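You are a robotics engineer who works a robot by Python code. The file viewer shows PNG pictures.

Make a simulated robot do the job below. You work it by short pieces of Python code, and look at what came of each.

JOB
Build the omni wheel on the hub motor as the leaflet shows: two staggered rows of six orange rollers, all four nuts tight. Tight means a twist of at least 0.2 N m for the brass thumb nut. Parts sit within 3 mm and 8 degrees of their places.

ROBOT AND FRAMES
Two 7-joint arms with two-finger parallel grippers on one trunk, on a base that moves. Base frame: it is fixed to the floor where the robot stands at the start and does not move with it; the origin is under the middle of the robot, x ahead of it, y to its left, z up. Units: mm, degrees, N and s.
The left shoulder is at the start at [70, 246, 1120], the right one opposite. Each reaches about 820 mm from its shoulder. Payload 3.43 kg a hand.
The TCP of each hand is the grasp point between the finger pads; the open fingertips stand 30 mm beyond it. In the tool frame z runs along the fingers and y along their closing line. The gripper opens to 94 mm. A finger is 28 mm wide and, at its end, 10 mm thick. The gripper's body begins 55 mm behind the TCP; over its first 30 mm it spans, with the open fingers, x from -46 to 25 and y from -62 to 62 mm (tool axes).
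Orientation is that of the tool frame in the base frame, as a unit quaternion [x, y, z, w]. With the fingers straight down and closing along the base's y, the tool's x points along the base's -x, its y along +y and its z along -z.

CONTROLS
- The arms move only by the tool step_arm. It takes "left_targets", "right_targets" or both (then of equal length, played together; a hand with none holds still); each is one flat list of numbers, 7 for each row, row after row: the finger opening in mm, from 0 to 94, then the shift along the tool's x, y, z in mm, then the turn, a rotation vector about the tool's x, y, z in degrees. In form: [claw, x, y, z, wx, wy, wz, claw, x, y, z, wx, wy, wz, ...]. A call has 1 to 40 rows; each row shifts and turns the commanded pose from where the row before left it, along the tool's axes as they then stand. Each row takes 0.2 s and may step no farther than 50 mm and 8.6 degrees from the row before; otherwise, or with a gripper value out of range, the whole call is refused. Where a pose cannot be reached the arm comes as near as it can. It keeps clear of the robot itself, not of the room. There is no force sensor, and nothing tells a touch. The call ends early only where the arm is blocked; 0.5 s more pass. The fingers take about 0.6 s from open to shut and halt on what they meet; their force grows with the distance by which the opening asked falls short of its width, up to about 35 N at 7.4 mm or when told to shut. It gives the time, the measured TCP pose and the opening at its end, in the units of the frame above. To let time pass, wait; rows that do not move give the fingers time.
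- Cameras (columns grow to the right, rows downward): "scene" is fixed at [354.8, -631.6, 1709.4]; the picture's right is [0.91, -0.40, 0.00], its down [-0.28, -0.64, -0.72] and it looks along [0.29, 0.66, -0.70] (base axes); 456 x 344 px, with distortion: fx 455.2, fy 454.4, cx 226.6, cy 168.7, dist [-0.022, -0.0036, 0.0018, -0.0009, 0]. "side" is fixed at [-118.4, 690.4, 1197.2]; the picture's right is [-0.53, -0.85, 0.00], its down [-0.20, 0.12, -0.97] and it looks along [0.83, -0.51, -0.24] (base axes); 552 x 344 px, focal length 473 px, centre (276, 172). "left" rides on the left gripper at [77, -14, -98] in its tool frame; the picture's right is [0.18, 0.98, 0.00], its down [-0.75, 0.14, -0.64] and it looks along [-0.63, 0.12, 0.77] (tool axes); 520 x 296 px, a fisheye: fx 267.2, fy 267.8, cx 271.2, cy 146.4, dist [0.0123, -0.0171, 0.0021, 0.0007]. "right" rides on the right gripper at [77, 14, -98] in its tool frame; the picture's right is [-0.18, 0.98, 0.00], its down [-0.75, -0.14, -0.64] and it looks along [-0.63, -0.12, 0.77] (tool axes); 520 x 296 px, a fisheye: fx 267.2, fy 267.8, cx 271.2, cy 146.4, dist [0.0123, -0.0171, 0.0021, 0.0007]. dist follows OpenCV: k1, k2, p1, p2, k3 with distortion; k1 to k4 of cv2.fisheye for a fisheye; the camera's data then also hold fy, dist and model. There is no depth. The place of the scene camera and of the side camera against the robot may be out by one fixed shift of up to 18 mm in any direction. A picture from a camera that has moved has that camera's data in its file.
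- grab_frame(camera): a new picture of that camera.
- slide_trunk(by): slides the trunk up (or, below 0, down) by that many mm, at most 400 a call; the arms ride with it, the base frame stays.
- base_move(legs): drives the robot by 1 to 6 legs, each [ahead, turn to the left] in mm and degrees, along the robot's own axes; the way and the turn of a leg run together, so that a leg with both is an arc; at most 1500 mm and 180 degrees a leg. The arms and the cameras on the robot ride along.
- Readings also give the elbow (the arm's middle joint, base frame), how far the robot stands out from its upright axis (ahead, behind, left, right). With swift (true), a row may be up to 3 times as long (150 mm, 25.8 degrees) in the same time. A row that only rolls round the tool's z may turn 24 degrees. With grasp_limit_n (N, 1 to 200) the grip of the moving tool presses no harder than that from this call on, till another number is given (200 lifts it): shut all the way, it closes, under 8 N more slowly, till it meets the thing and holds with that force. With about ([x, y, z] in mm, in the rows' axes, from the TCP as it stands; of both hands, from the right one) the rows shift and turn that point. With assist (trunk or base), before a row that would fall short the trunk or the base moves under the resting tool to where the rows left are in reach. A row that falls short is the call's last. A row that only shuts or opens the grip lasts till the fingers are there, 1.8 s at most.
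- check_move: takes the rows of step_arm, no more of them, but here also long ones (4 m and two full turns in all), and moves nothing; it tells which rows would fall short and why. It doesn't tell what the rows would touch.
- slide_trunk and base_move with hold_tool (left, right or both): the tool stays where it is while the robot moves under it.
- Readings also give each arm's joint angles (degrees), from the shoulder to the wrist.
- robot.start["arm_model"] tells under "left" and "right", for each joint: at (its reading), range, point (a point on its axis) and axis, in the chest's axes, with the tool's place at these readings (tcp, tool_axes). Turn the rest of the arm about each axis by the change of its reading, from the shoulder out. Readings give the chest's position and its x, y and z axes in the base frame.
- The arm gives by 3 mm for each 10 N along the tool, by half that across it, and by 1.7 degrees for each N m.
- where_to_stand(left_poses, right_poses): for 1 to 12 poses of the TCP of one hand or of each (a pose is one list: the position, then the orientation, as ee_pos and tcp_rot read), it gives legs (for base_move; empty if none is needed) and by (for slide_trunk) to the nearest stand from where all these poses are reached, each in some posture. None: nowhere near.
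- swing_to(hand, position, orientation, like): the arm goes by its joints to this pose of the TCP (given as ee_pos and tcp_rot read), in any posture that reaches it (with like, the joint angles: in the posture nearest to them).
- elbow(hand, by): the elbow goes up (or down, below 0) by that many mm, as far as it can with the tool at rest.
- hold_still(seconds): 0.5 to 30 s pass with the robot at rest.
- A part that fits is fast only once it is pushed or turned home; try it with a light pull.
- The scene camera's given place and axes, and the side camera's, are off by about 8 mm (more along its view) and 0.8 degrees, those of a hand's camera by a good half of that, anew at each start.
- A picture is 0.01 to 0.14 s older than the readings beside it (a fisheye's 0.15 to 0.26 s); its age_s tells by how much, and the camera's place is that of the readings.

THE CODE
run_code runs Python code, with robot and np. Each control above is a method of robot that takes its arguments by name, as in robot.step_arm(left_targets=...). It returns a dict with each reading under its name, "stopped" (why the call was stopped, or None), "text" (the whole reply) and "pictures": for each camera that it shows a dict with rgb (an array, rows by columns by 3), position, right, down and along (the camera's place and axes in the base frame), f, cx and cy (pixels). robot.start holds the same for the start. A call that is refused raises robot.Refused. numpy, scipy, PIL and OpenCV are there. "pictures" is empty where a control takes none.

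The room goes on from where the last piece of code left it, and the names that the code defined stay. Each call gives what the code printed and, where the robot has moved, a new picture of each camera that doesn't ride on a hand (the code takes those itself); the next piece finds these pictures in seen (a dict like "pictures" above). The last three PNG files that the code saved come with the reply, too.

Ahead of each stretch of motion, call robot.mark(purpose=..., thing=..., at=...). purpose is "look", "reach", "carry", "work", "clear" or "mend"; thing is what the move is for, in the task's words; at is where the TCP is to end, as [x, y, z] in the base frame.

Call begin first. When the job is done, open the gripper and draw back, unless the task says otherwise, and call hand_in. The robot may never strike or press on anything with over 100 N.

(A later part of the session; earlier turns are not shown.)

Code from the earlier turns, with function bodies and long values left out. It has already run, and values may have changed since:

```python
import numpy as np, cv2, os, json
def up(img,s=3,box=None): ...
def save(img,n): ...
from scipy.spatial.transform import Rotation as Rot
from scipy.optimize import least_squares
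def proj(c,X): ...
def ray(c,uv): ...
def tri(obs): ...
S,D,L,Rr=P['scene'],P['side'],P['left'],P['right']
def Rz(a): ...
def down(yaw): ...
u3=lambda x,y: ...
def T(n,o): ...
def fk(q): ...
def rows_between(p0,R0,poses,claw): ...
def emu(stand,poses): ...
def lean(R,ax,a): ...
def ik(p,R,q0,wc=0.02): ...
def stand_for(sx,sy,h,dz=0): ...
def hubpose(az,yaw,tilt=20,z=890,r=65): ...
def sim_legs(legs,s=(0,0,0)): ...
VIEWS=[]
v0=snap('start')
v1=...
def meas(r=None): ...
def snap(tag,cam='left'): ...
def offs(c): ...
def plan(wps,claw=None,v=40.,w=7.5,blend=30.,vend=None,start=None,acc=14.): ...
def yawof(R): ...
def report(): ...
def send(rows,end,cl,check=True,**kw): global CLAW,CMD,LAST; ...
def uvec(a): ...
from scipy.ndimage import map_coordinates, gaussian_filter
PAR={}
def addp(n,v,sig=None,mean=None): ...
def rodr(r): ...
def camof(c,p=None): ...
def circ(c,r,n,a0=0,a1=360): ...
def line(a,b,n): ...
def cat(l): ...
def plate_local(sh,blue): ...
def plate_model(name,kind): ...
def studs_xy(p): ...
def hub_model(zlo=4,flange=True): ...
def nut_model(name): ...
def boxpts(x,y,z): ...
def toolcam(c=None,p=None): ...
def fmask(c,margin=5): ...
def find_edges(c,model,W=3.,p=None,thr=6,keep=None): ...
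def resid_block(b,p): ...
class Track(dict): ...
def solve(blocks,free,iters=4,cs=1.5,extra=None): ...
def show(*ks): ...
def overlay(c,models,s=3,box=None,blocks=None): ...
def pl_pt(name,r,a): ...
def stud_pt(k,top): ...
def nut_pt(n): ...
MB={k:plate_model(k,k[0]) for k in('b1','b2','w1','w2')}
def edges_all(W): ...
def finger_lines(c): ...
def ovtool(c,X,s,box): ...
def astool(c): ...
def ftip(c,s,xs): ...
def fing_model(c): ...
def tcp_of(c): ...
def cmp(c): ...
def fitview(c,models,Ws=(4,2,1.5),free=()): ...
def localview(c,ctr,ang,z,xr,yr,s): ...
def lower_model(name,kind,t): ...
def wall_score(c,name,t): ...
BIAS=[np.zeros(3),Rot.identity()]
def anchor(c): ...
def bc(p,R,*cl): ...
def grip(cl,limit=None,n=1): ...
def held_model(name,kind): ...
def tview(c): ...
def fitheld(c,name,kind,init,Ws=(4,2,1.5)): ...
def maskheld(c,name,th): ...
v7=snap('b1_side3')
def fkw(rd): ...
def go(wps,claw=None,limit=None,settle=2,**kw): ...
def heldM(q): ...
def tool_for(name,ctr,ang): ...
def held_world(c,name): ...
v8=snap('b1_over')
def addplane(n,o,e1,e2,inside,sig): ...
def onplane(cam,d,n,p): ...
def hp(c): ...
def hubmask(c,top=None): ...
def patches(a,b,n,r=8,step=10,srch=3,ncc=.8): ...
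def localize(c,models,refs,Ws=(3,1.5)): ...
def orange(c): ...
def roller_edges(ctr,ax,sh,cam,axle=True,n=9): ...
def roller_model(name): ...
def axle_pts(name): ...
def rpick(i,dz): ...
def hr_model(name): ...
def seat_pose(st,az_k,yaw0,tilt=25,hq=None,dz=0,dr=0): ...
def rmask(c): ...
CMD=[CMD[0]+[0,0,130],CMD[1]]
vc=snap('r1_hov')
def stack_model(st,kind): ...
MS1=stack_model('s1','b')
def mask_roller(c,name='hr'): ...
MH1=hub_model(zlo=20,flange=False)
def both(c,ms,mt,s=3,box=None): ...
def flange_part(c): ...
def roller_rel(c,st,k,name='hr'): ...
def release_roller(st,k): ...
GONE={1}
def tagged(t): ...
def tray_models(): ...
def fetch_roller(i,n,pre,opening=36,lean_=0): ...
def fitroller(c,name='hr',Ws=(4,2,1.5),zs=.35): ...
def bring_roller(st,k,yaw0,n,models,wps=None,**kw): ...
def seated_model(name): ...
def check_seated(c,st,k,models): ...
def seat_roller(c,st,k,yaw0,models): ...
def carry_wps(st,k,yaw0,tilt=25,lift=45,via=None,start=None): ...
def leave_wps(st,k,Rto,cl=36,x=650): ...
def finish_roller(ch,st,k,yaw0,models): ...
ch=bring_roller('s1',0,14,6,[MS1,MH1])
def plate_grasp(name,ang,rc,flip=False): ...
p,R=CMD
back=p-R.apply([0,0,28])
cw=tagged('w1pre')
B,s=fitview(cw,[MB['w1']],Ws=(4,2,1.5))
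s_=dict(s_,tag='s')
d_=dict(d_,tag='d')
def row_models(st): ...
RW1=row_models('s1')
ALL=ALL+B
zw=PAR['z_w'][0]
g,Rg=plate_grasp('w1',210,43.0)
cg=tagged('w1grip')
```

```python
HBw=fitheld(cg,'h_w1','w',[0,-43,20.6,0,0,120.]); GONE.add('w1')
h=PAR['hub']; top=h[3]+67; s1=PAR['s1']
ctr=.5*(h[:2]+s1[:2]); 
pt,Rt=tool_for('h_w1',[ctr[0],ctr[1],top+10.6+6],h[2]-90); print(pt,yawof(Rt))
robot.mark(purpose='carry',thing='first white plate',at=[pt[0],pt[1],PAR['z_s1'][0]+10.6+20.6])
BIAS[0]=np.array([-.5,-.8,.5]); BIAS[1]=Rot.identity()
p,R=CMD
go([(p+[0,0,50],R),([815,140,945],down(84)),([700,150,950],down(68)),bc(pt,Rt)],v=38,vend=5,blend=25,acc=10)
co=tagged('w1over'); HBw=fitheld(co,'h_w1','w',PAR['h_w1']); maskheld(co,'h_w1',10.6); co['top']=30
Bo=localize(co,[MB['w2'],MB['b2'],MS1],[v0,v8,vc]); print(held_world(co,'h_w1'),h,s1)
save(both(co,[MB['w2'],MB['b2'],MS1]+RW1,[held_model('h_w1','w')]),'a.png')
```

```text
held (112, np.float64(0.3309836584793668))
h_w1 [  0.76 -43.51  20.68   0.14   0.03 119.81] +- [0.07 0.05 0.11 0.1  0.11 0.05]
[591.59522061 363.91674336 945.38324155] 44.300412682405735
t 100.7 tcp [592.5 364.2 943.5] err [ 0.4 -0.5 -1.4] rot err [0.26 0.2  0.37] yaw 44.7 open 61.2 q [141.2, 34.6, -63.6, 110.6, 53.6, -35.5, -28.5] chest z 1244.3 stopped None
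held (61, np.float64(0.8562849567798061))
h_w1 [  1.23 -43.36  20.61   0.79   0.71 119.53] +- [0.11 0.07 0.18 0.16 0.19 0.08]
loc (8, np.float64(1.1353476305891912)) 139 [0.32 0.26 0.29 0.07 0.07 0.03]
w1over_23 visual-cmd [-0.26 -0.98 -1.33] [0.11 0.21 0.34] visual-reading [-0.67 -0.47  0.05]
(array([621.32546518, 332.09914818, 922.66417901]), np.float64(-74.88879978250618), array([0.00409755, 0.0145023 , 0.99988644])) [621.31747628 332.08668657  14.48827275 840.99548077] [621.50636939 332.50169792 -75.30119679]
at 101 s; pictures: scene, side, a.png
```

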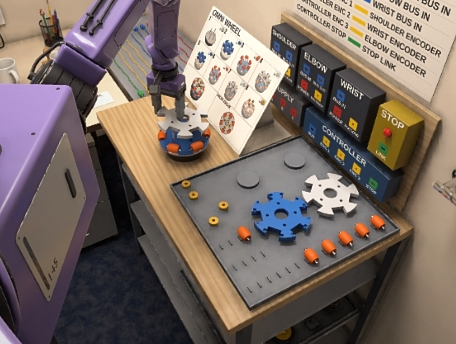

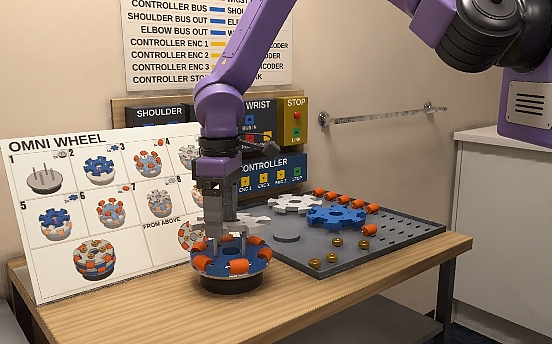

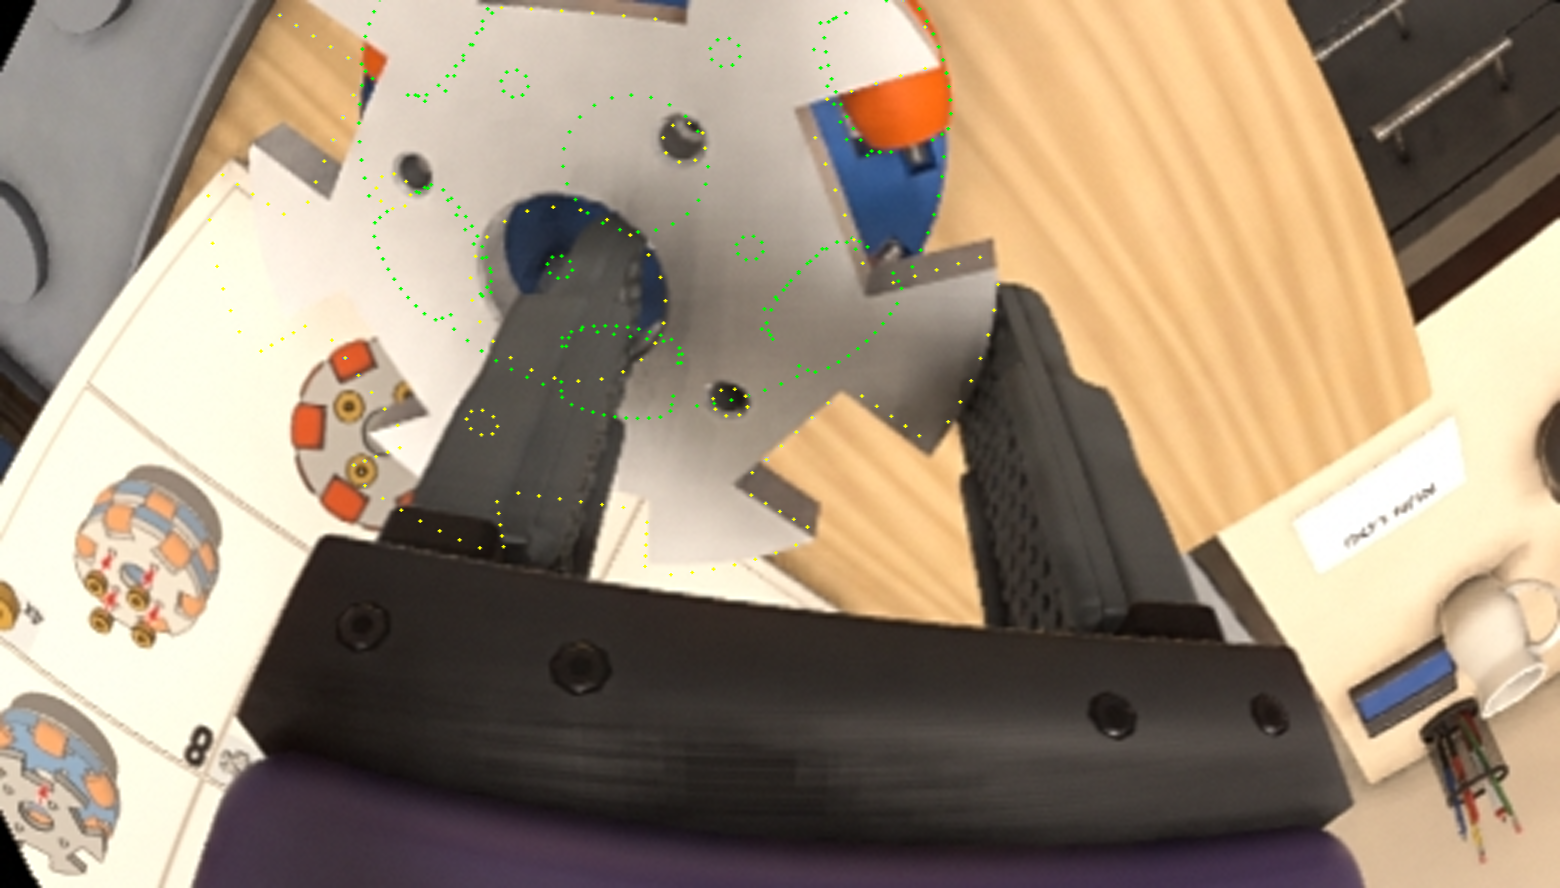

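```python
t=astool(co)
def hp_pt(name,xy): return lambda p:(heldM(p[name])@np.array([xy[0],xy[1],0.])+p[name][:3])[None]
q0=np.array([0.76,-43.5,20.68,0,0,119.8]); addp('h_w1',q0,[5,5,8,15,15,5])
cands=[36*uvec(90*k)[:2] for k in range(4)]+[(rodr([0,0,60*k])@[x,s*17,0])[:2] for k in range(6) for s in(-1,1) for x in(50.1,72.5)]
uvc=np.array([proj(toolcam(),hp_pt('h_w1',c_)(PAR))[0] for c_ in cands])
pairs=[((396,189),(415,173)),((686,146),(683,139)),((729,405),(729,398)),((808,108),(795,108)),((872,294),(866,296)),((998,261),(995,268)),((736,491),(734,484)),((813,540),(815,540)),((303,221),(332,198)),((214,166),(250,148)),((694,27),(686,24)),((945,66),(940,67)),((932,448),(931,454))]
BP=[dict(c=t,f=hp_pt('h_w1',cands[np.linalg.norm(uvc-u3(*a),axis=1).argmin()]),uv=u3(*b),sig=1.) for a,b in pairs]
print(solve(BP,['h_w1'],8,cs=5)); show('h_w1')
def fitheld(c,name,kind,init,Ws=(4,2,1.5)):
    addp(name,init,[5,5,5,5,5,5]); t=tview(c); m=held_model(name,kind)
    for W in Ws:
        B=find_edges(t,m,W); s=solve([B],[name],3)
    print('held',s); show(name); return B
fitheld(co,'h_w1','w',PAR['h_w1'],Ws=(2,1.5)); maskheld(co,'h_w1',10.6)
Bo=localize(co,[MS1],[v0,v8,vc]); print(held_world(co,'h_w1'))
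def holes_vs_studs(c,name,th):
    p,R=tcp_of(c); q=PAR[name]; M=R.as_matrix()@heldM(q); o=p+R.apply(q[:3]); st=np.array(studs_xy(PAR)); out=[]
    for k in range(4):
        X=o+M@(36*uvec(90*k)-[0,0,th]); j=np.linalg.norm(st[:,:2]-X[:2],axis=1).argmin(); out.append(X-st[j]-[0,0,PAR['hub'][3]+67]); print('hole',k,'stud',j,out[-1].round(2))
holes_vs_studs(co,'h_w1',10.6)
save(both(co,[MS1],[held_model('h_w1','w')]),'a.png')
d_=dict(robot.grab_frame(camera='side')['pictures']['side'],tag='d'); s_=dict(robot.grab_frame(camera='scene')['pictures']['scene'],tag='s')
save(np.hstack([up(s_['rgb'],12,(150,95,220,165)),up(d_['rgb'],8,(183,190,281,295))]),'b.png')
```

```text
(26, np.float64(0.7079821381117865))
h_w1 [  0.28 -43.73  26.26  -6.65   1.45 119.16] +- [0.29 0.16 0.44 0.45 0.66 0.21]
held (109, np.float64(0.4003924537561099))
h_w1 [  0.48 -43.98  26.16  -6.76   1.62 119.17] +- [0.08 0.05 0.13 0.1  0.11 0.05]
loc (9, np.float64(1.28022604733057)) 153 [0.31 0.25 0.23 0.07 0.07 0.03]
w1over_23 visual-cmd [-0.23 -0.76 -1.62] [0.15 0.22 0.36] visual-reading [-0.63 -0.25 -0.24]
(array([622.30528376, 332.45880779, 916.79514216]), np.float64(-74.74573243535944), array([ 0.10807466, -0.06848314,  0.99178119]))
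hole 0 stud 3 [ 0.26  1.38 -5.13]
hole 1 stud 0 [-0.49  1.81 -4.8 ]
hole 2 stud 1 [-0.58  0.81  1.7 ]
hole 3 stud 2 [0.18 0.39 1.38]
at 101 s; pictures: a.png, b.png
```

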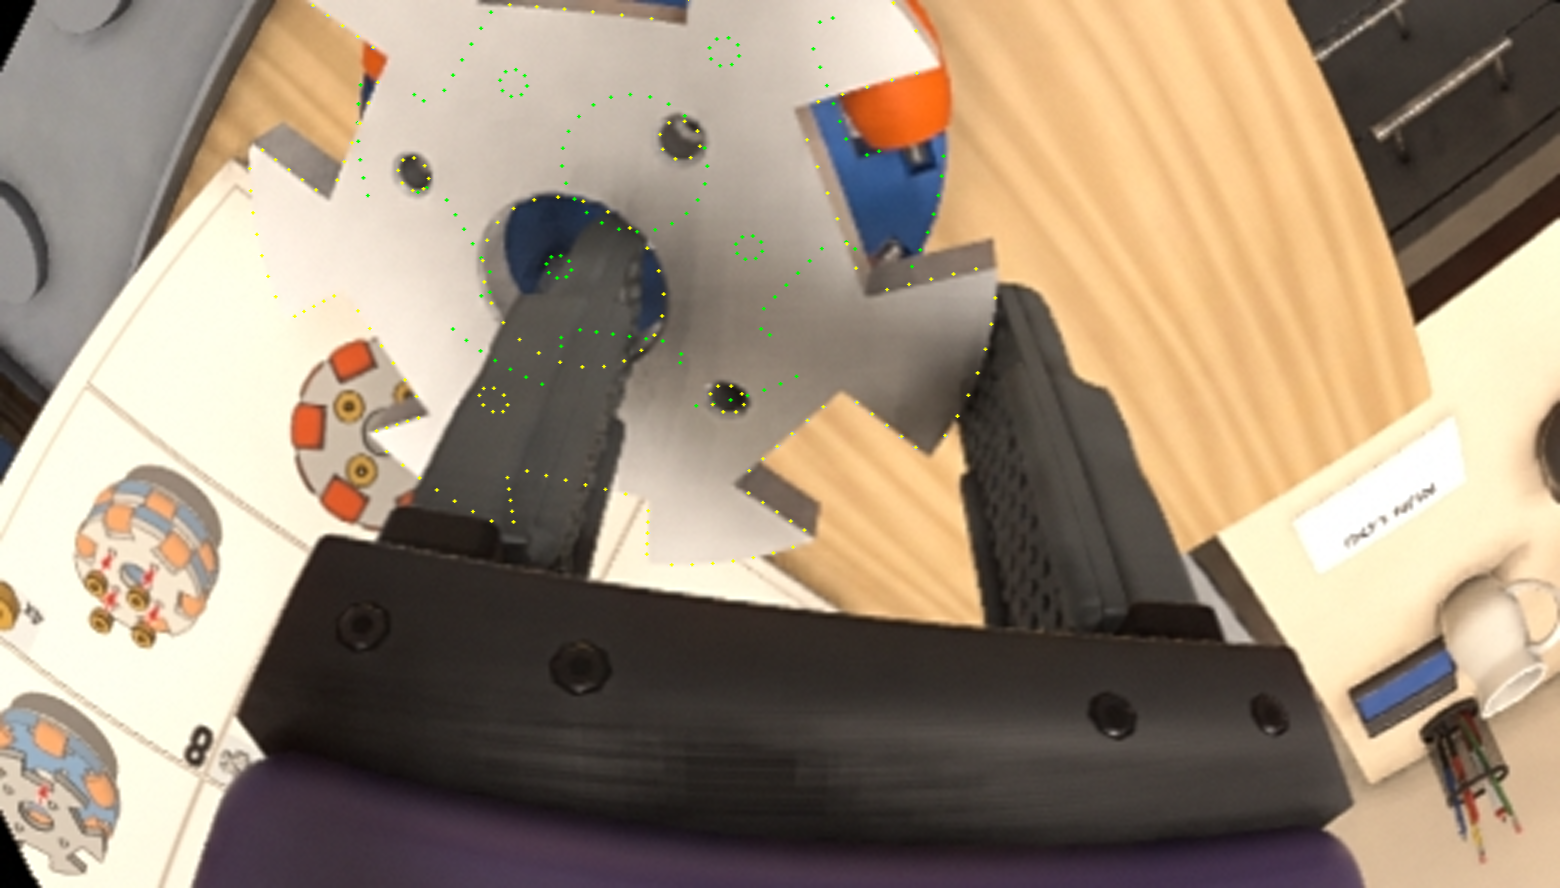

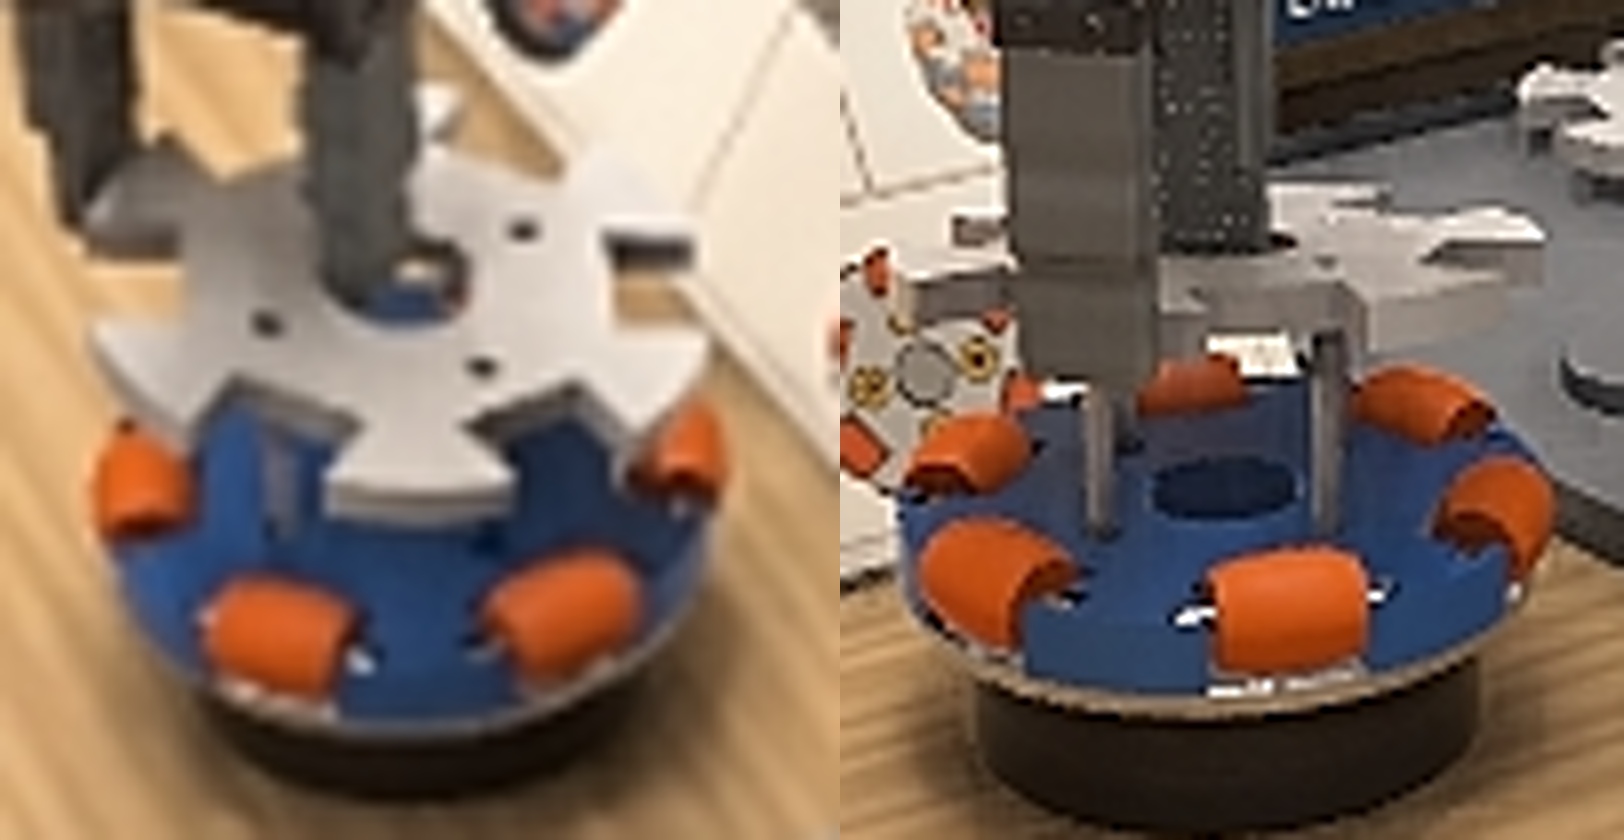

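```python
camw=camof(cw)
# lower front edge of the controller box, seen from two places
for xy in[(160,10),(215,250),(320,500)]:
    print(onplane(camw,ray(camw,u3(*xy)),'ctrl',PAR).round(1))
print('BUS socket',tri([(camw,u3(198,541)),(camof(v1),u3(1441,398)),(camof(v8),u3(220,705))]))
print('ENC1',tri([(camw,u3(50,231)),(camof(v1),u3(1348,430)),(camof(v8),u3(129,668))]))
REF=[c for c in VIEWS if c['tag'].startswith(('rh_','r1_hov'))]
for c in REF: c['top']=30
Bo=localize(co,[MS1],[v0,v8,v7]+REF); print([(b['nm'][1:],len(b['ua']),b['res'](PAR).std().round(2)) for b in Bo if 'res' in b])
holes_vs_studs(co,'h_w1',10.6)
save(overlay(co,[MS1]+RW1,10,(200,0,340,150)),'a.png')
```

```text
[[967.1  97.5 852.3]]
[[961.  142.9 854.4]]
[[952.6 205.6 853.9]]
BUS socket (array([957.22347126, 182.89721436, 888.45770796]), [array([ 0.1, -0.4]), array([0.1, 0. ]), array([-0. ,  0.1])])
ENC1 (array([964.10875051, 120.22327169, 889.09478561]), [array([-0., -0.]), array([-0.,  0.]), array([-0.,  0.])])
loc (9, np.float64(2.0012663863987674)) 306 [0.26 0.19 0.18 0.05 0.06 0.02]
w1over_23 visual-cmd [-0.6  -0.58 -1.78] [0.28 0.11 0.31] visual-reading [-1.01 -0.06 -0.4 ]
[(('start', 'table'), 100, np.float64(0.17)), (('start', 'leaf'), 20, np.float64(0.62)), (('b1_over', 'table'), 30, np.float64(0.11)), (('b1_side3', 'table'), 40, np.float64(0.25)), (('rh_2', 'table'), 13, np.float64(0.57)), (('rh_2', 'leaf'), 40, np.float64(0.57)), (('rh_6', 'table'), 17, np.float64(0.3)), (('rh_6', 'leaf'), 1, np.float64(0.3)), (('rh_14', 'leaf'), 21, np.float64(1.12)), (('rh_18', 'table'), 24, np.float64(0.29))]
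hole 0 stud 3 [-0.09  1.63 -5.36]
hole 1 stud 0 [-0.81  2.04 -4.89]
hole 2 stud 1 [-0.89  1.06  1.59]
hole 3 stud 2 [-0.16  0.66  1.12]
at 101 s; pictures: a.png
```

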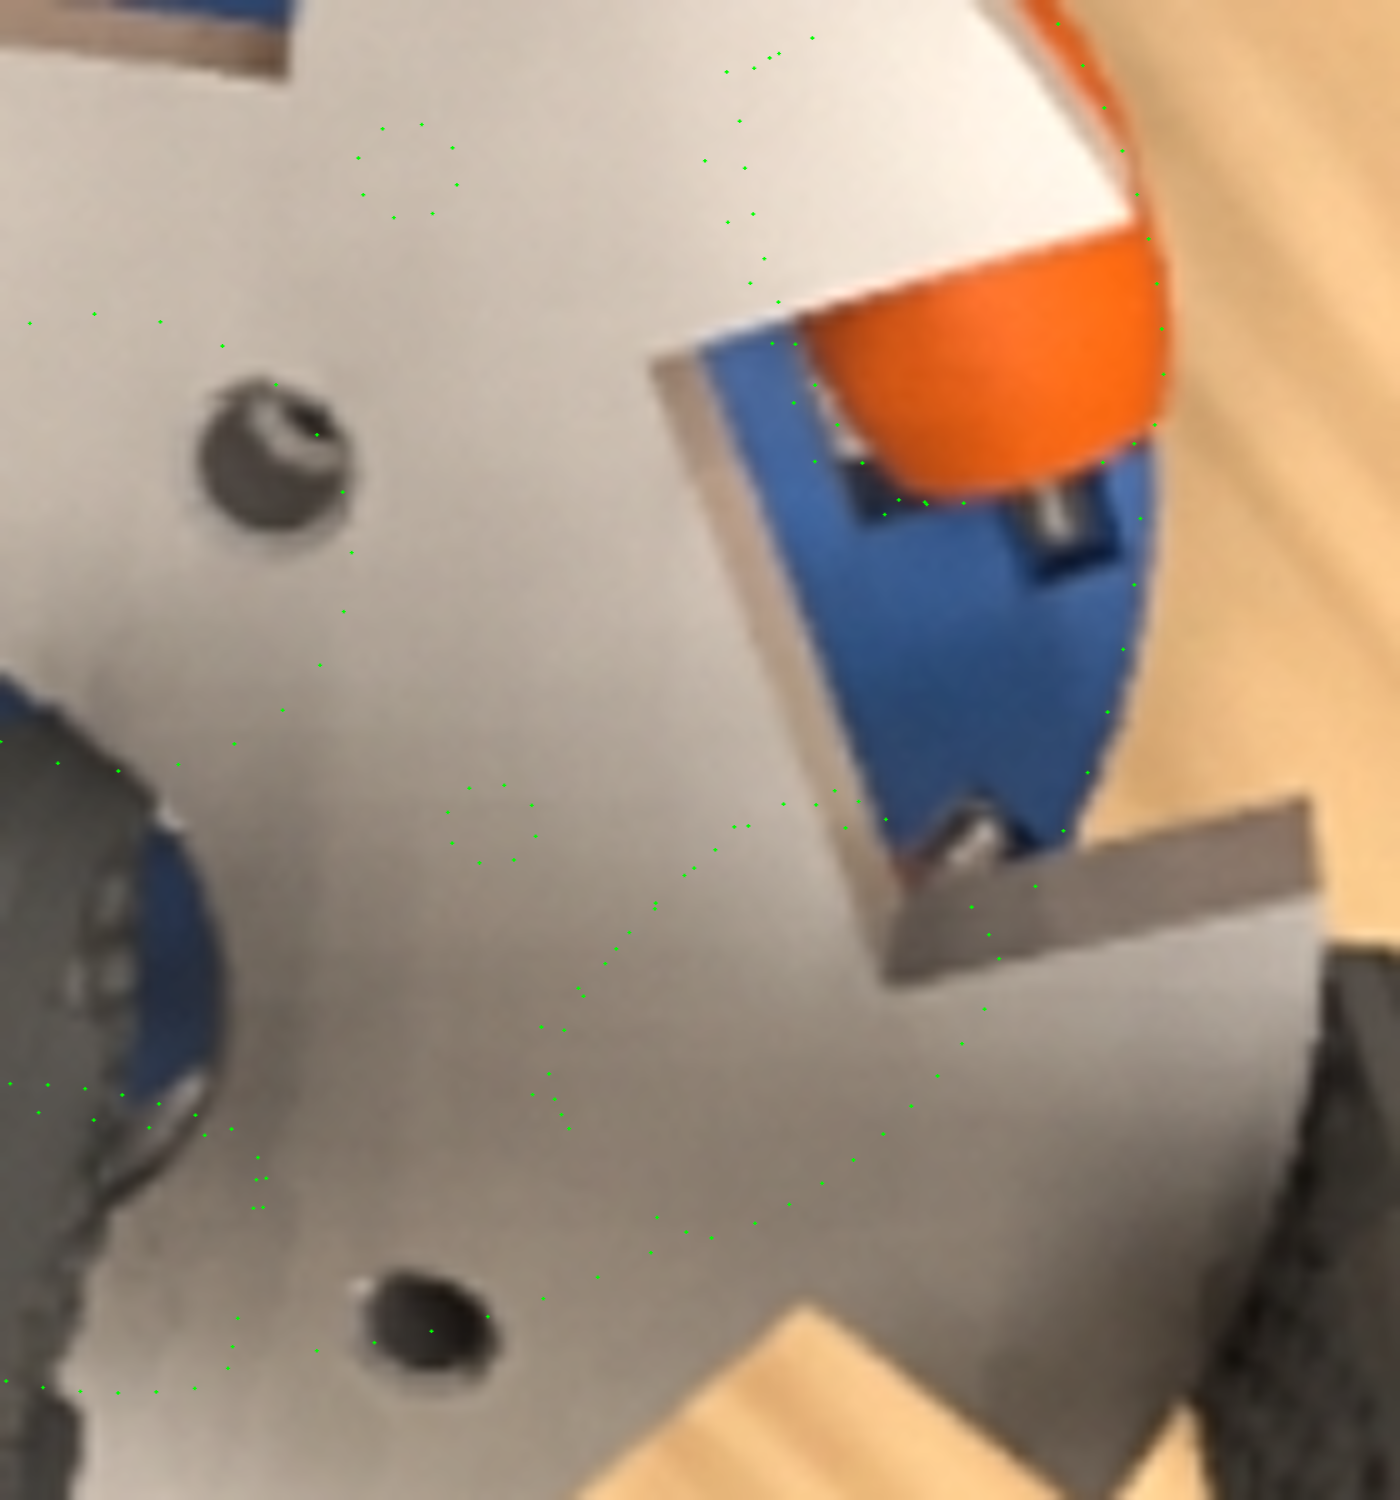

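```python
def shift2(a,b,box):
    A=hp(dict(rgb=a)); B_=hp(dict(rgb=b)); yy,xx=np.mgrid[box[1]:box[3],box[0]:box[2]]
    Gx=lambda I:np.stack([np.gradient(I[...,k],axis=ax) for k in range(2) for ax in(0,1)],-1)
    A,B_=Gx(A),Gx(B_); t=A[yy,xx].ravel()
    f=lambda d:np.stack([map_coordinates(B_[...,k],[yy+d[1],xx+d[0]],order=3) for k in range(4)],-1).ravel()*d[2]-t
    return least_squares(f,[0,0,1.],diff_step=None,x_scale=1,loss='soft_l1',f_scale=.02).x.round(2)
print('side motor',shift2(D['rgb'],d_['rgb'],(196,281,268,298)),'ref',shift2(D['rgb'],d_['rgb'],(20,240,150,310)))
print('scene motor',shift2(S['rgb'],s_['rgb'],(163,157,207,166)),'ref',shift2(S['rgb'],s_['rgb'],(175,178,225,228)))
print([ (proj(camof(c),[[621,332,805]])-proj(camof(c),[[621.5,330.8,805]])).round(2) for c in(D,S)])
save(np.vstack([np.hstack([up(x['rgb'],9,(190,262,275,302)) for x in(D,d_)]),np.hstack([up(x['rgb'],9,(142,135,227,175)) for x in(S,s_)])]),'a.png')
```

```text
side motor [-0.58  0.31  0.96] ref [0.   0.   1.01]
scene motor [ 0.01 -0.21  1.  ] ref [-0.03  0.    1.01]
[array([[-0.46,  0.25]]), array([[-0.29, -0.21]])]
at 101 s; pictures: a.png
```

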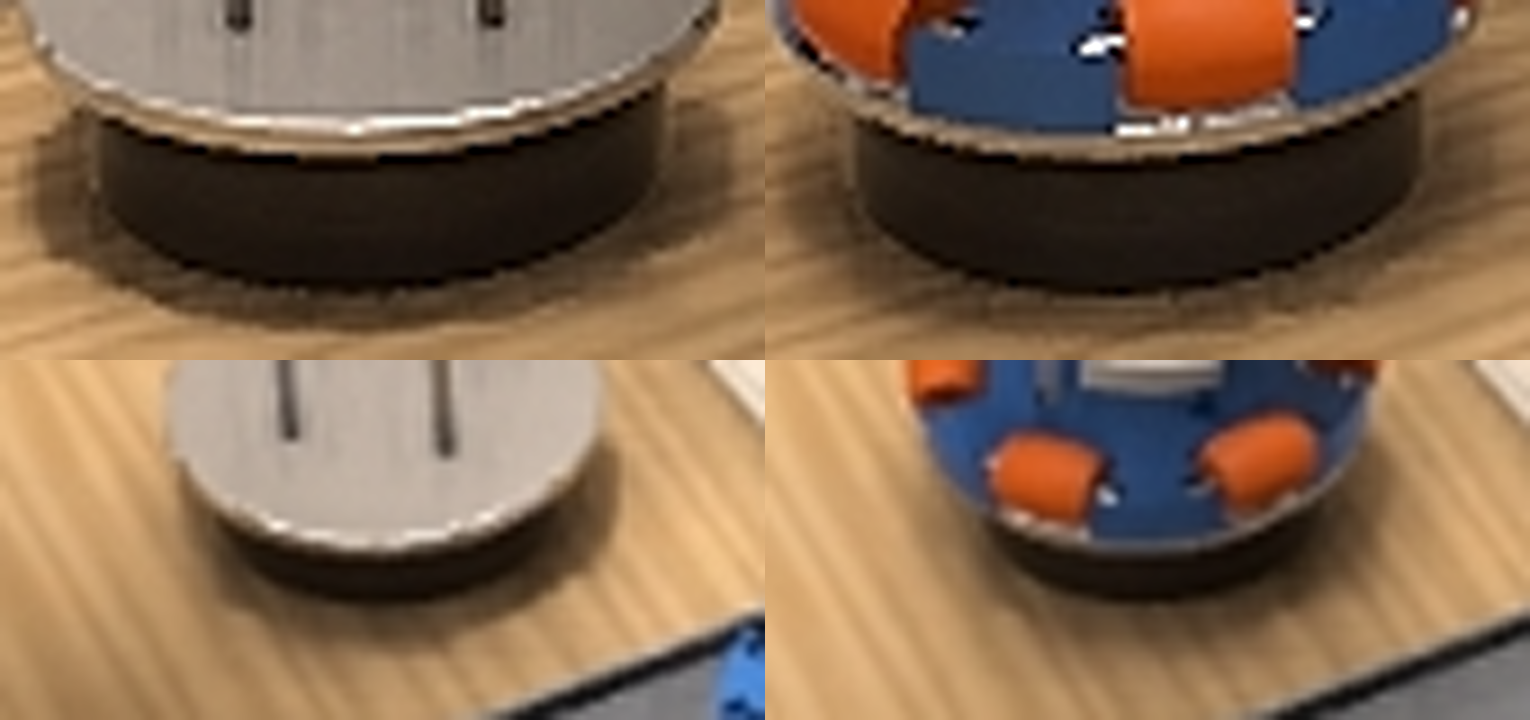

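```python
HUB0=PAR['hub'].copy()
PAR['hub'][:3]+=[-.45,1.45,.35]; PAR['s1']+=[-.5,1.2,.35]
holes_vs_studs(co,'h_w1',10.6)
anchor(co); h=PAR['hub']; top=h[3]+67
robot.mark(purpose='mend',thing='first white plate',at=list(tool_for('h_w1',[h[0],h[1],PAR['z_s1'][0]+10.6],h[2]-90)[0]))
pt,Rt=tool_for('h_w1',[h[0]+.2,h[1],top+10.6-6.5],h[2]-90); print(pt,CMD[0],(CMD[1].inv()*Rt).as_rotvec(degrees=True))
go([bc(pt,Rt)],v=1.6,w=1.2,vend=1)
c1=tagged('w1lev'); fitheld(c1,'h_w1','w',PAR['h_w1']); maskheld(c1,'h_w1',10.6); c1['top']=30
Bo=localize(c1,[],[co,v0,v8]+REF); print(held_world(c1,'h_w1')); holes_vs_studs(c1,'h_w1',10.6)
save(both(c1,[MS1],[held_model('h_w1','w')]),'a.png')
```

```text
hole 0 stud 3 [ 0.15  0.13 -5.36]
hole 1 stud 0 [-0.3   0.38 -4.89]
hole 2 stud 1 [-0.22 -0.33  1.59]
hole 3 stud 2 [ 0.23 -0.58  1.12]
[588.44527666 367.03047801 932.89817136] [592.09522061 364.71674336 944.88324155] [ 6.90455025 -1.57953512  0.28484445]
t 102.7 tcp [588.9 367.7 933.3] err [-0.1  0.1 -1.4] rot err [-0.09  0.24  0.26] yaw 43.9 open 61.2 q [150.1, 41.2, -67.8, 110.1, 55.5, -34.5, -37.6] chest z 1244.3 stopped None
held (110, np.float64(0.40916234424239056))
h_w1 [  0.46 -44.05  26.25  -6.72   1.53 119.24] +- [0.08 0.05 0.13 0.1  0.12 0.05]
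Traceback (most recent call last):
  File "code48", line 10, in <module>
    Bo=localize(c1,[],[co,v0,v8]+REF); print(held_world(c1,'h_w1')); holes_vs_studs(c1,'h_w1',10.6)
  File "code25", line 9, in localize
    s=solve(B+T_,['v_'+c['tag']],3)
  File "code12", line 123, in solve
    allr=np.concatenate(allr); return len(allr),np.median(np.abs(allr))*1.48
ValueError: need at least one array to concatenate
at 103 s; pictures: scene, side
```

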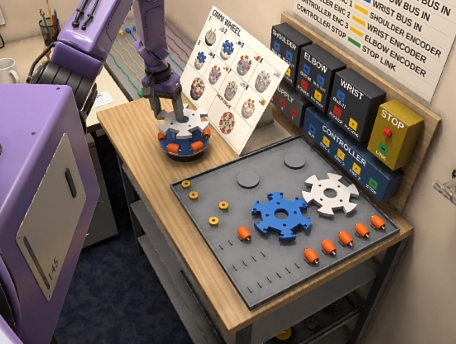

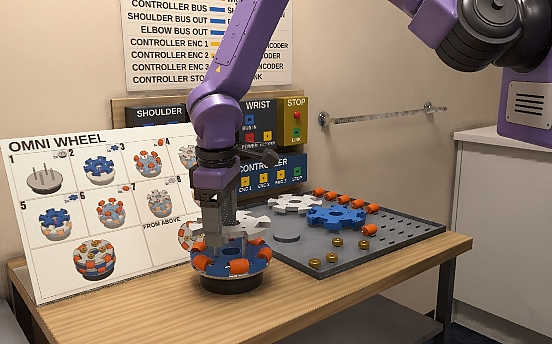

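```python
_solve0=solve
def solve(blocks,free,iters=4,cs=1.5):
    try: return _solve0(blocks,free,iters,cs)
    except ValueError as e:
        if 'concatenate' in str(e): return (0,0)
        raise
Bo=localize(c1,[],[co,v0,v8]+REF); print(held_world(c1,'h_w1')); holes_vs_studs(c1,'h_w1',10.6)
save(both(c1,[MS1],[held_model('h_w1','w')]),'a.png')
```

```text
loc (0, 0) 515 [0.15 0.13 0.13 0.04 0.03 0.01]
w1lev_24 visual-cmd [-1.24 -0.52 -0.76] [0.   0.27 0.26] visual-reading [-1.1  -0.61  0.61]
(array([620.39959303, 333.41249213, 913.1000618 ]), np.float64(-75.2753783289052), array([0.00111733, 0.00424124, 0.99999038]))
hole 0 stud 3 [-0.55 -0.18 -5.36]
hole 1 stud 0 [-0.47 -0.24 -5.57]
hole 2 stud 1 [-0.41 -0.16 -5.63]
hole 3 stud 2 [-0.49 -0.1  -5.42]
at 103 s; pictures: a.png
```

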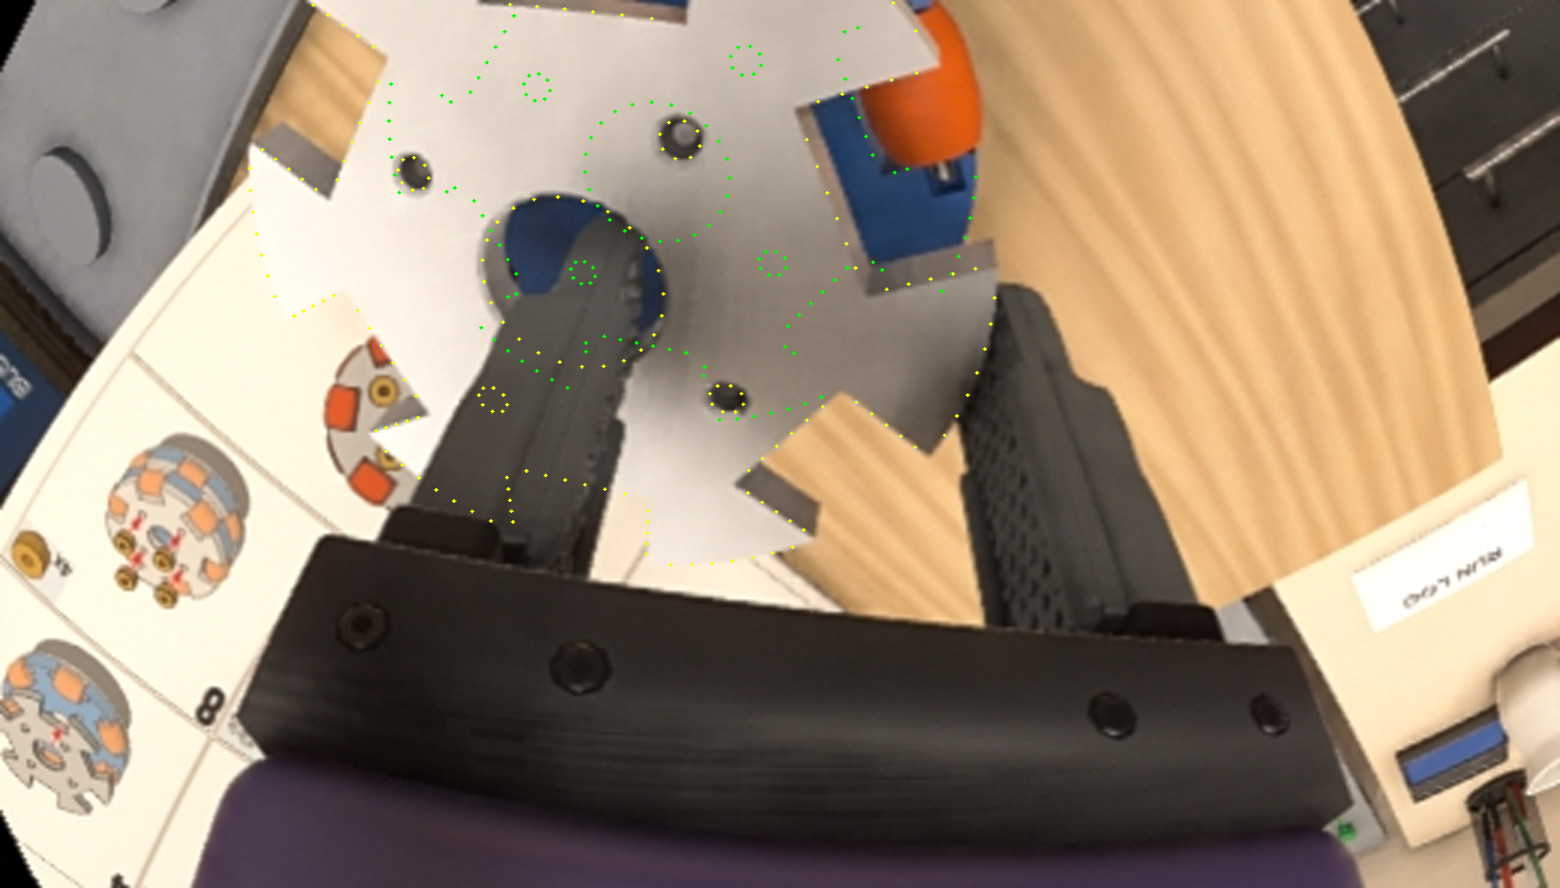

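```python
anchor(c1); h=PAR['hub']
robot.mark(purpose='carry',thing='first white plate',at=list(tool_for('h_w1',[h[0],h[1],PAR['z_s1'][0]+10.6],h[2]-90)[0]))
pt,Rt=tool_for('h_w1',[h[0]-.1,h[1],PAR['z_s1'][0]+10.6+1.2],h[2]-90.1)
go([bc(pt,Rt)],v=7,acc=3,vend=1.5)
c2=tagged('w1down'); fitheld(c2,'h_w1','w',PAR['h_w1']); maskheld(c2,'h_w1',10.6); c2['top']=30
Bo=localize(c2,[],[c1,v0,v8]+REF); print(held_world(c2,'h_w1')); holes_vs_studs(c2,'h_w1',10.6)
save(up(c2['rgb'],3),'a.png')
```

```text
t 105.0 tcp [588.9 367.  891.7] err [-0.5 -0.6  0.5] rot err [0.27 0.04 0.18] yaw 43.8 open 61.2 q [148.8, 48.7, -64.0, 107.1, 54.9, -27.6, -42.1] chest z 1244.9 stopped None
held (98, np.float64(0.2941520244764077))
h_w1 [  0.62 -44.01  25.71  -7.04   1.83 119.13] +- [0.07 0.05 0.12 0.09 0.11 0.05]
loc (0, 0) 577 [0.12 0.1  0.12 0.04 0.03 0.01]
w1down_25 visual-cmd [-1.39 -0.91 -0.  ] [0.37 0.06 0.18] visual-reading [-0.91 -0.27 -0.55]
(array([620.46057189, 333.18678109, 870.66529788]), np.float64(-75.24646270135078), array([ 0.00389578, -0.00676116,  0.99996955]))
hole 0 stud 3 [ -0.5   -0.28 -48.2 ]
hole 1 stud 0 [ -0.44  -0.33 -48.  ]
hole 2 stud 1 [ -0.39  -0.27 -47.66]
hole 3 stud 2 [ -0.46  -0.23 -47.86]
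at 105 s; pictures: scene, side, a.png
```

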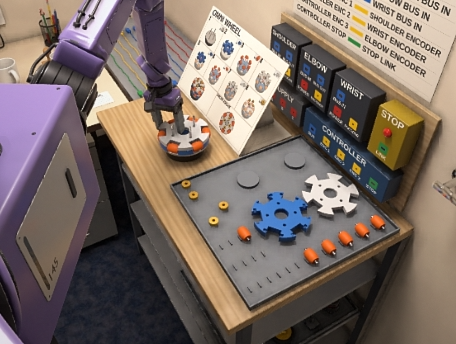

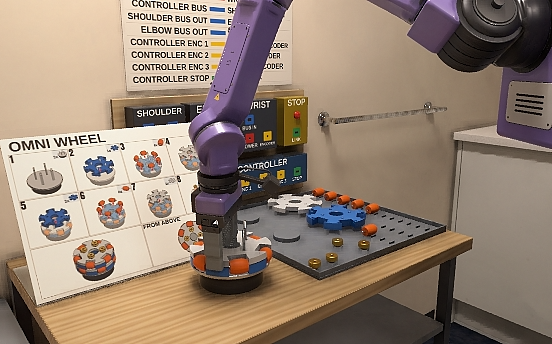

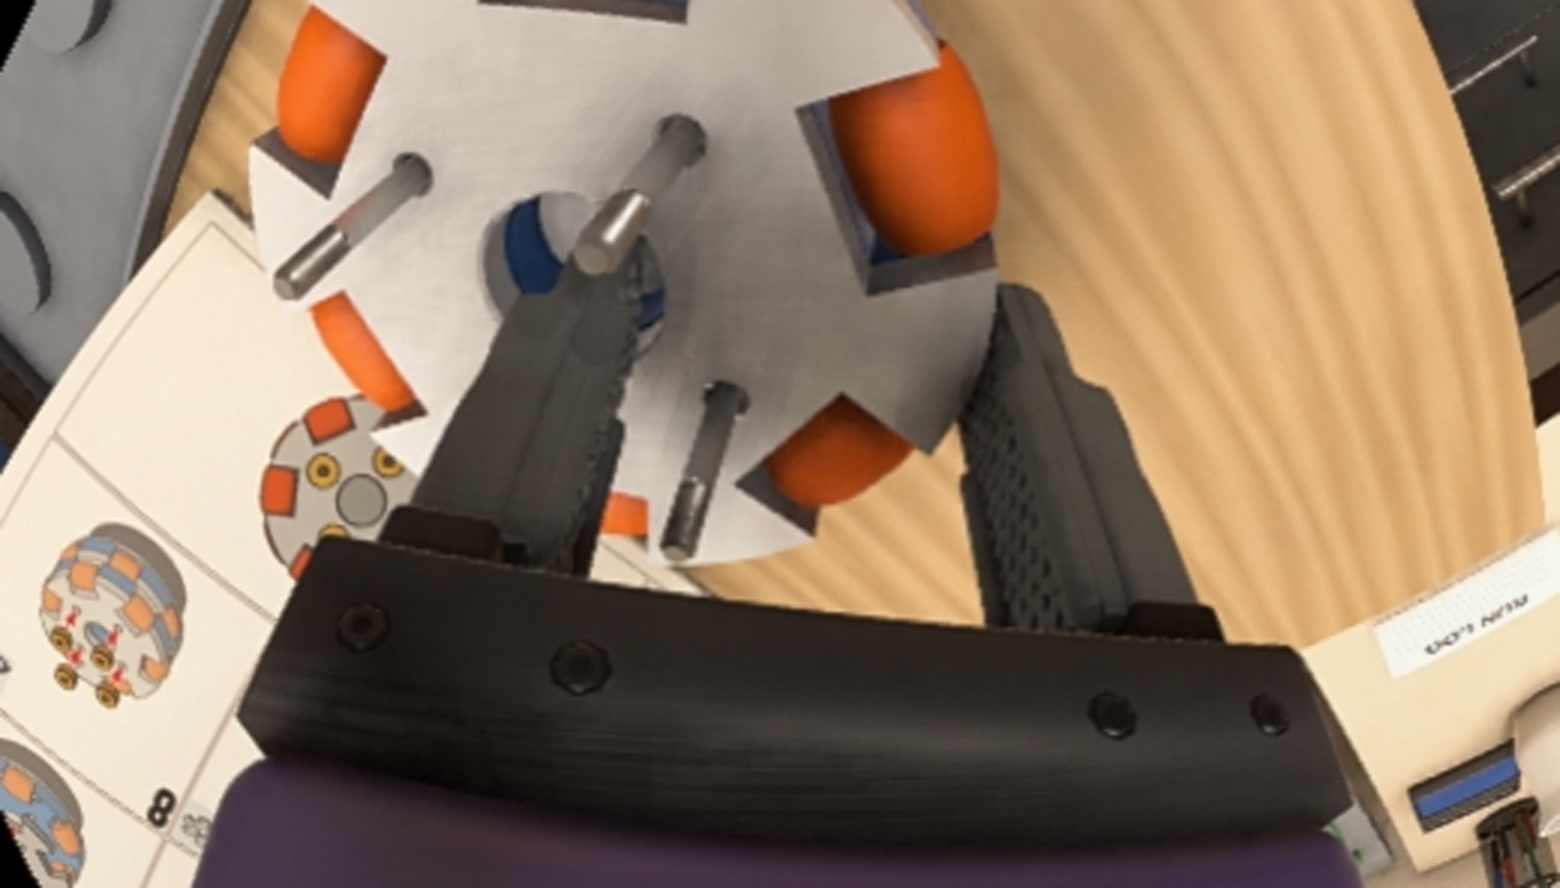

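```python
robot.mark(purpose='clear',thing='first white plate',at=list(CMD[0]+[0,0,65]))
grip(72); send([[72,0,0,0,0,0,0]],CMD,72,check=False)
c3=tagged('w1rel'); c3['mask']=fmask(c3); c3['top']=30
Bo=localize(c3,[],[c2,c1,v0,v8]+REF)
def free_plate(name,kind):
    def f(p,cam):
        X,Tn=plate_local(p['sh_'+kind],kind=='b'); q=p[name]; M=rodr([q[4],q[5],0])@rodr([0,0,q[2]]); return X@M.T+[q[0],q[1],q[3]],Tn@M.T
    return f
def fit_free(c,name,kind,init,Ws=(4,2,1.5)):
    addp(name,init,[3,3,3,4,3,3])
    for W in Ws: B=find_edges(c,free_plate(name,kind),W); s=solve([B],[name],3)
    print(s); show(name); return B
Bf=fit_free(c3,'s2','w',[620.6,333.3,-75.2,868.8,0,0])
save(overlay(c3,[free_plate('s2','w'),hub_model(30,False)]),'a.png')
```

```text
t 105.8 tcp [588.2 367.6 890.4] err [-1.2 -0.  -0.8] rot err [0.27 0.04 0.18] yaw 43.8 open 72.1 q [148.7, 48.8, -64.0, 107.1, 54.8, -27.6, -42.1] chest z 1244.9 stopped None
t 106.1 tcp [587.9 367.5 890.6] err [-1.5 -0.1 -0.6] rot err [0.27 0.04 0.18] yaw 43.8 open 72.1 q [148.7, 48.8, -64.0, 107.1, 54.8, -27.6, -42.1] chest z 1245.4 stopped None
loc (0, 0) 765 [0.09 0.08 0.1  0.03 0.02 0.01]
w1rel_26 visual-cmd [-2.07 -0.77 -0.44] [0.36 0.09 0.19] visual-reading [-0.58 -0.64  0.11]
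(98, np.float64(0.29032752276295837))
s2 [620.51 333.2  -75.57 868.94   0.16  -0.19] +- [0.08 0.05 0.06 0.11 0.08 0.14]
at 106 s; pictures: scene, side, a.png
```

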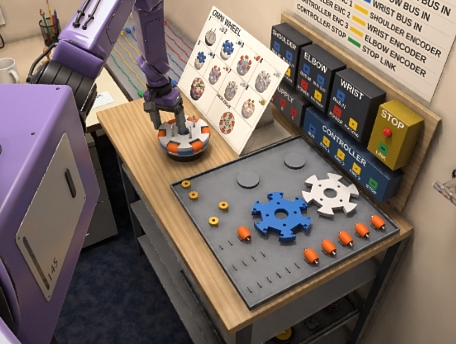

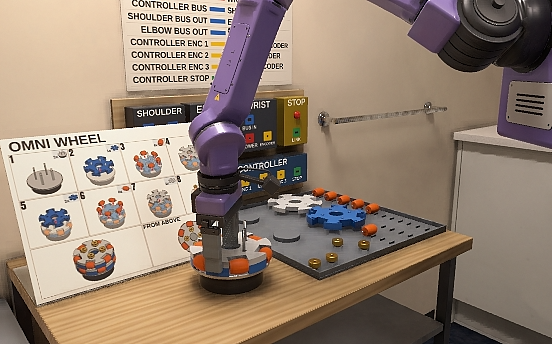

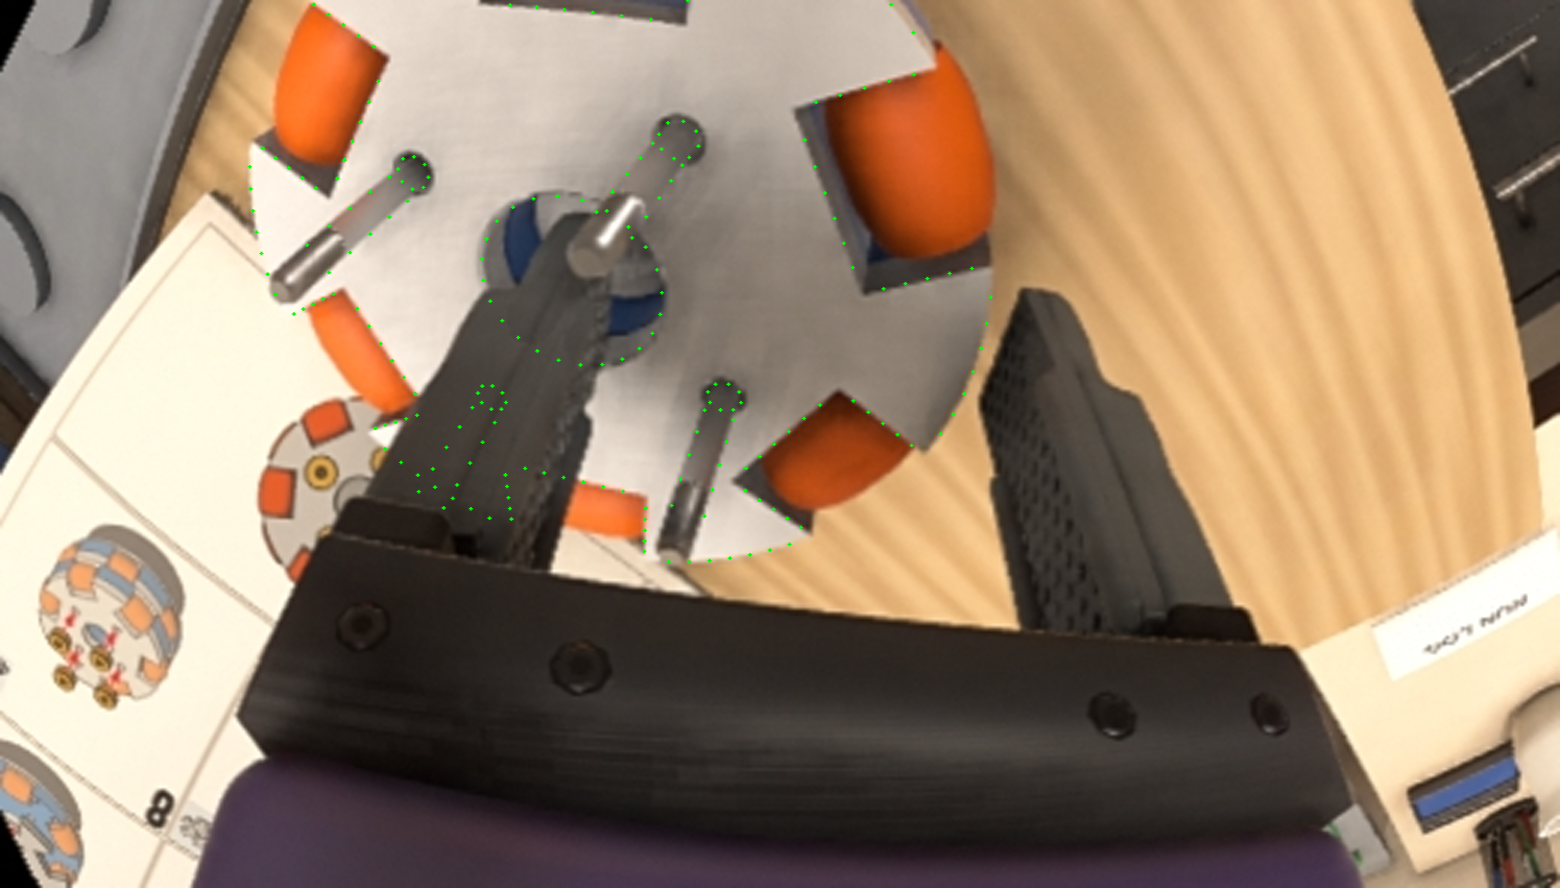

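```python
def stud_model(zlo):
    def f(p,cam):
        h=p['hubn']; Rf,Rh,rs,Ls=p['sh_hub']; z=h[3]; l=[]
        for k in range(4):
            s=np.array([h[0],h[1],0])+36*uvec(h[2]+90*k); d=s-cam['position']; n=np.array([-d[1],d[0],0]); n/=np.linalg.norm(n)
            for sg in(-1,1): l.append(line(s+sg*p['rs_'][0]*n+[0,0,z+zlo],s+sg*p['rs_'][0]*n+[0,0,z+Ls-2],max(3,int((Ls-2-zlo)/3))))
        return cat(l)
    return f
addp('hubn',PAR['hub'],[1,1,1,.01]); addp('rs_',[2.95],.2)
for W in(2.5,1.5):
    Bs=[find_edges(c_,stud_model(33),W) for c_ in(c2,c3)]; print(solve(Bs,['hubn','rs_'],3))
show('hubn','rs_'); PAR['hub'][:3]=PAR['hubn'][:3]
save(overlay(c3,[stud_model(33)],8,(80,20,270,200)),'b.png')
zb=PAR['z_b'][0]; g,Rg=plate_grasp('b2',120,30.7)
BIAS[0]=np.array([-.7,-.9,.3]); BIAS[1]=Rot.identity()
p,R=CMD
robot.mark(purpose='reach',thing='second blue plate',at=[g[0],g[1],zb+17])
go([(p+[0,0,20],R,72),(p+[0,0,68],down(44),72),([680,190,955],down(30),60),bc(g+[0,0,zb+85],Rg,51.5),bc(g+[0,0,zb+42],Rg,51.5)],v=45,vend=5,blend=20,acc=10)
cw=tagged('b2pre'); B,s=fitview(cw,[MB['b2']],Ws=(4,2,1.5)); print(s); cmp(cw)
save(overlay(cw,[MB['b2']]),'a.png')
```

```text
(52, np.float64(0.1366839155536716))
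(50, np.float64(0.13551655058619755))
hubn [620.98 333.33  14.5  841.  ] +- [0.09 0.04 0.08 0.01]
rs_ [2.9] +- [0.03]
t 109.9 tcp [748.5   6.8 871.1] err [-1.3  0.2 -2.3] rot err [0.1  0.13 0.27] yaw 15.2 open 51.7 q [115.4, -3.7, -21.7, 96.7, 56.1, -33.8, -1.4] chest z 1245.9 stopped None
(105, np.float64(0.39851753889452024))
b2pre_27 visual-cmd [-0.14 -0.11 -1.49] [0.1  0.2  0.18] visual-reading [ 1.16 -0.29  0.78]
at 110 s; pictures: scene, side, b.png, a.png
```

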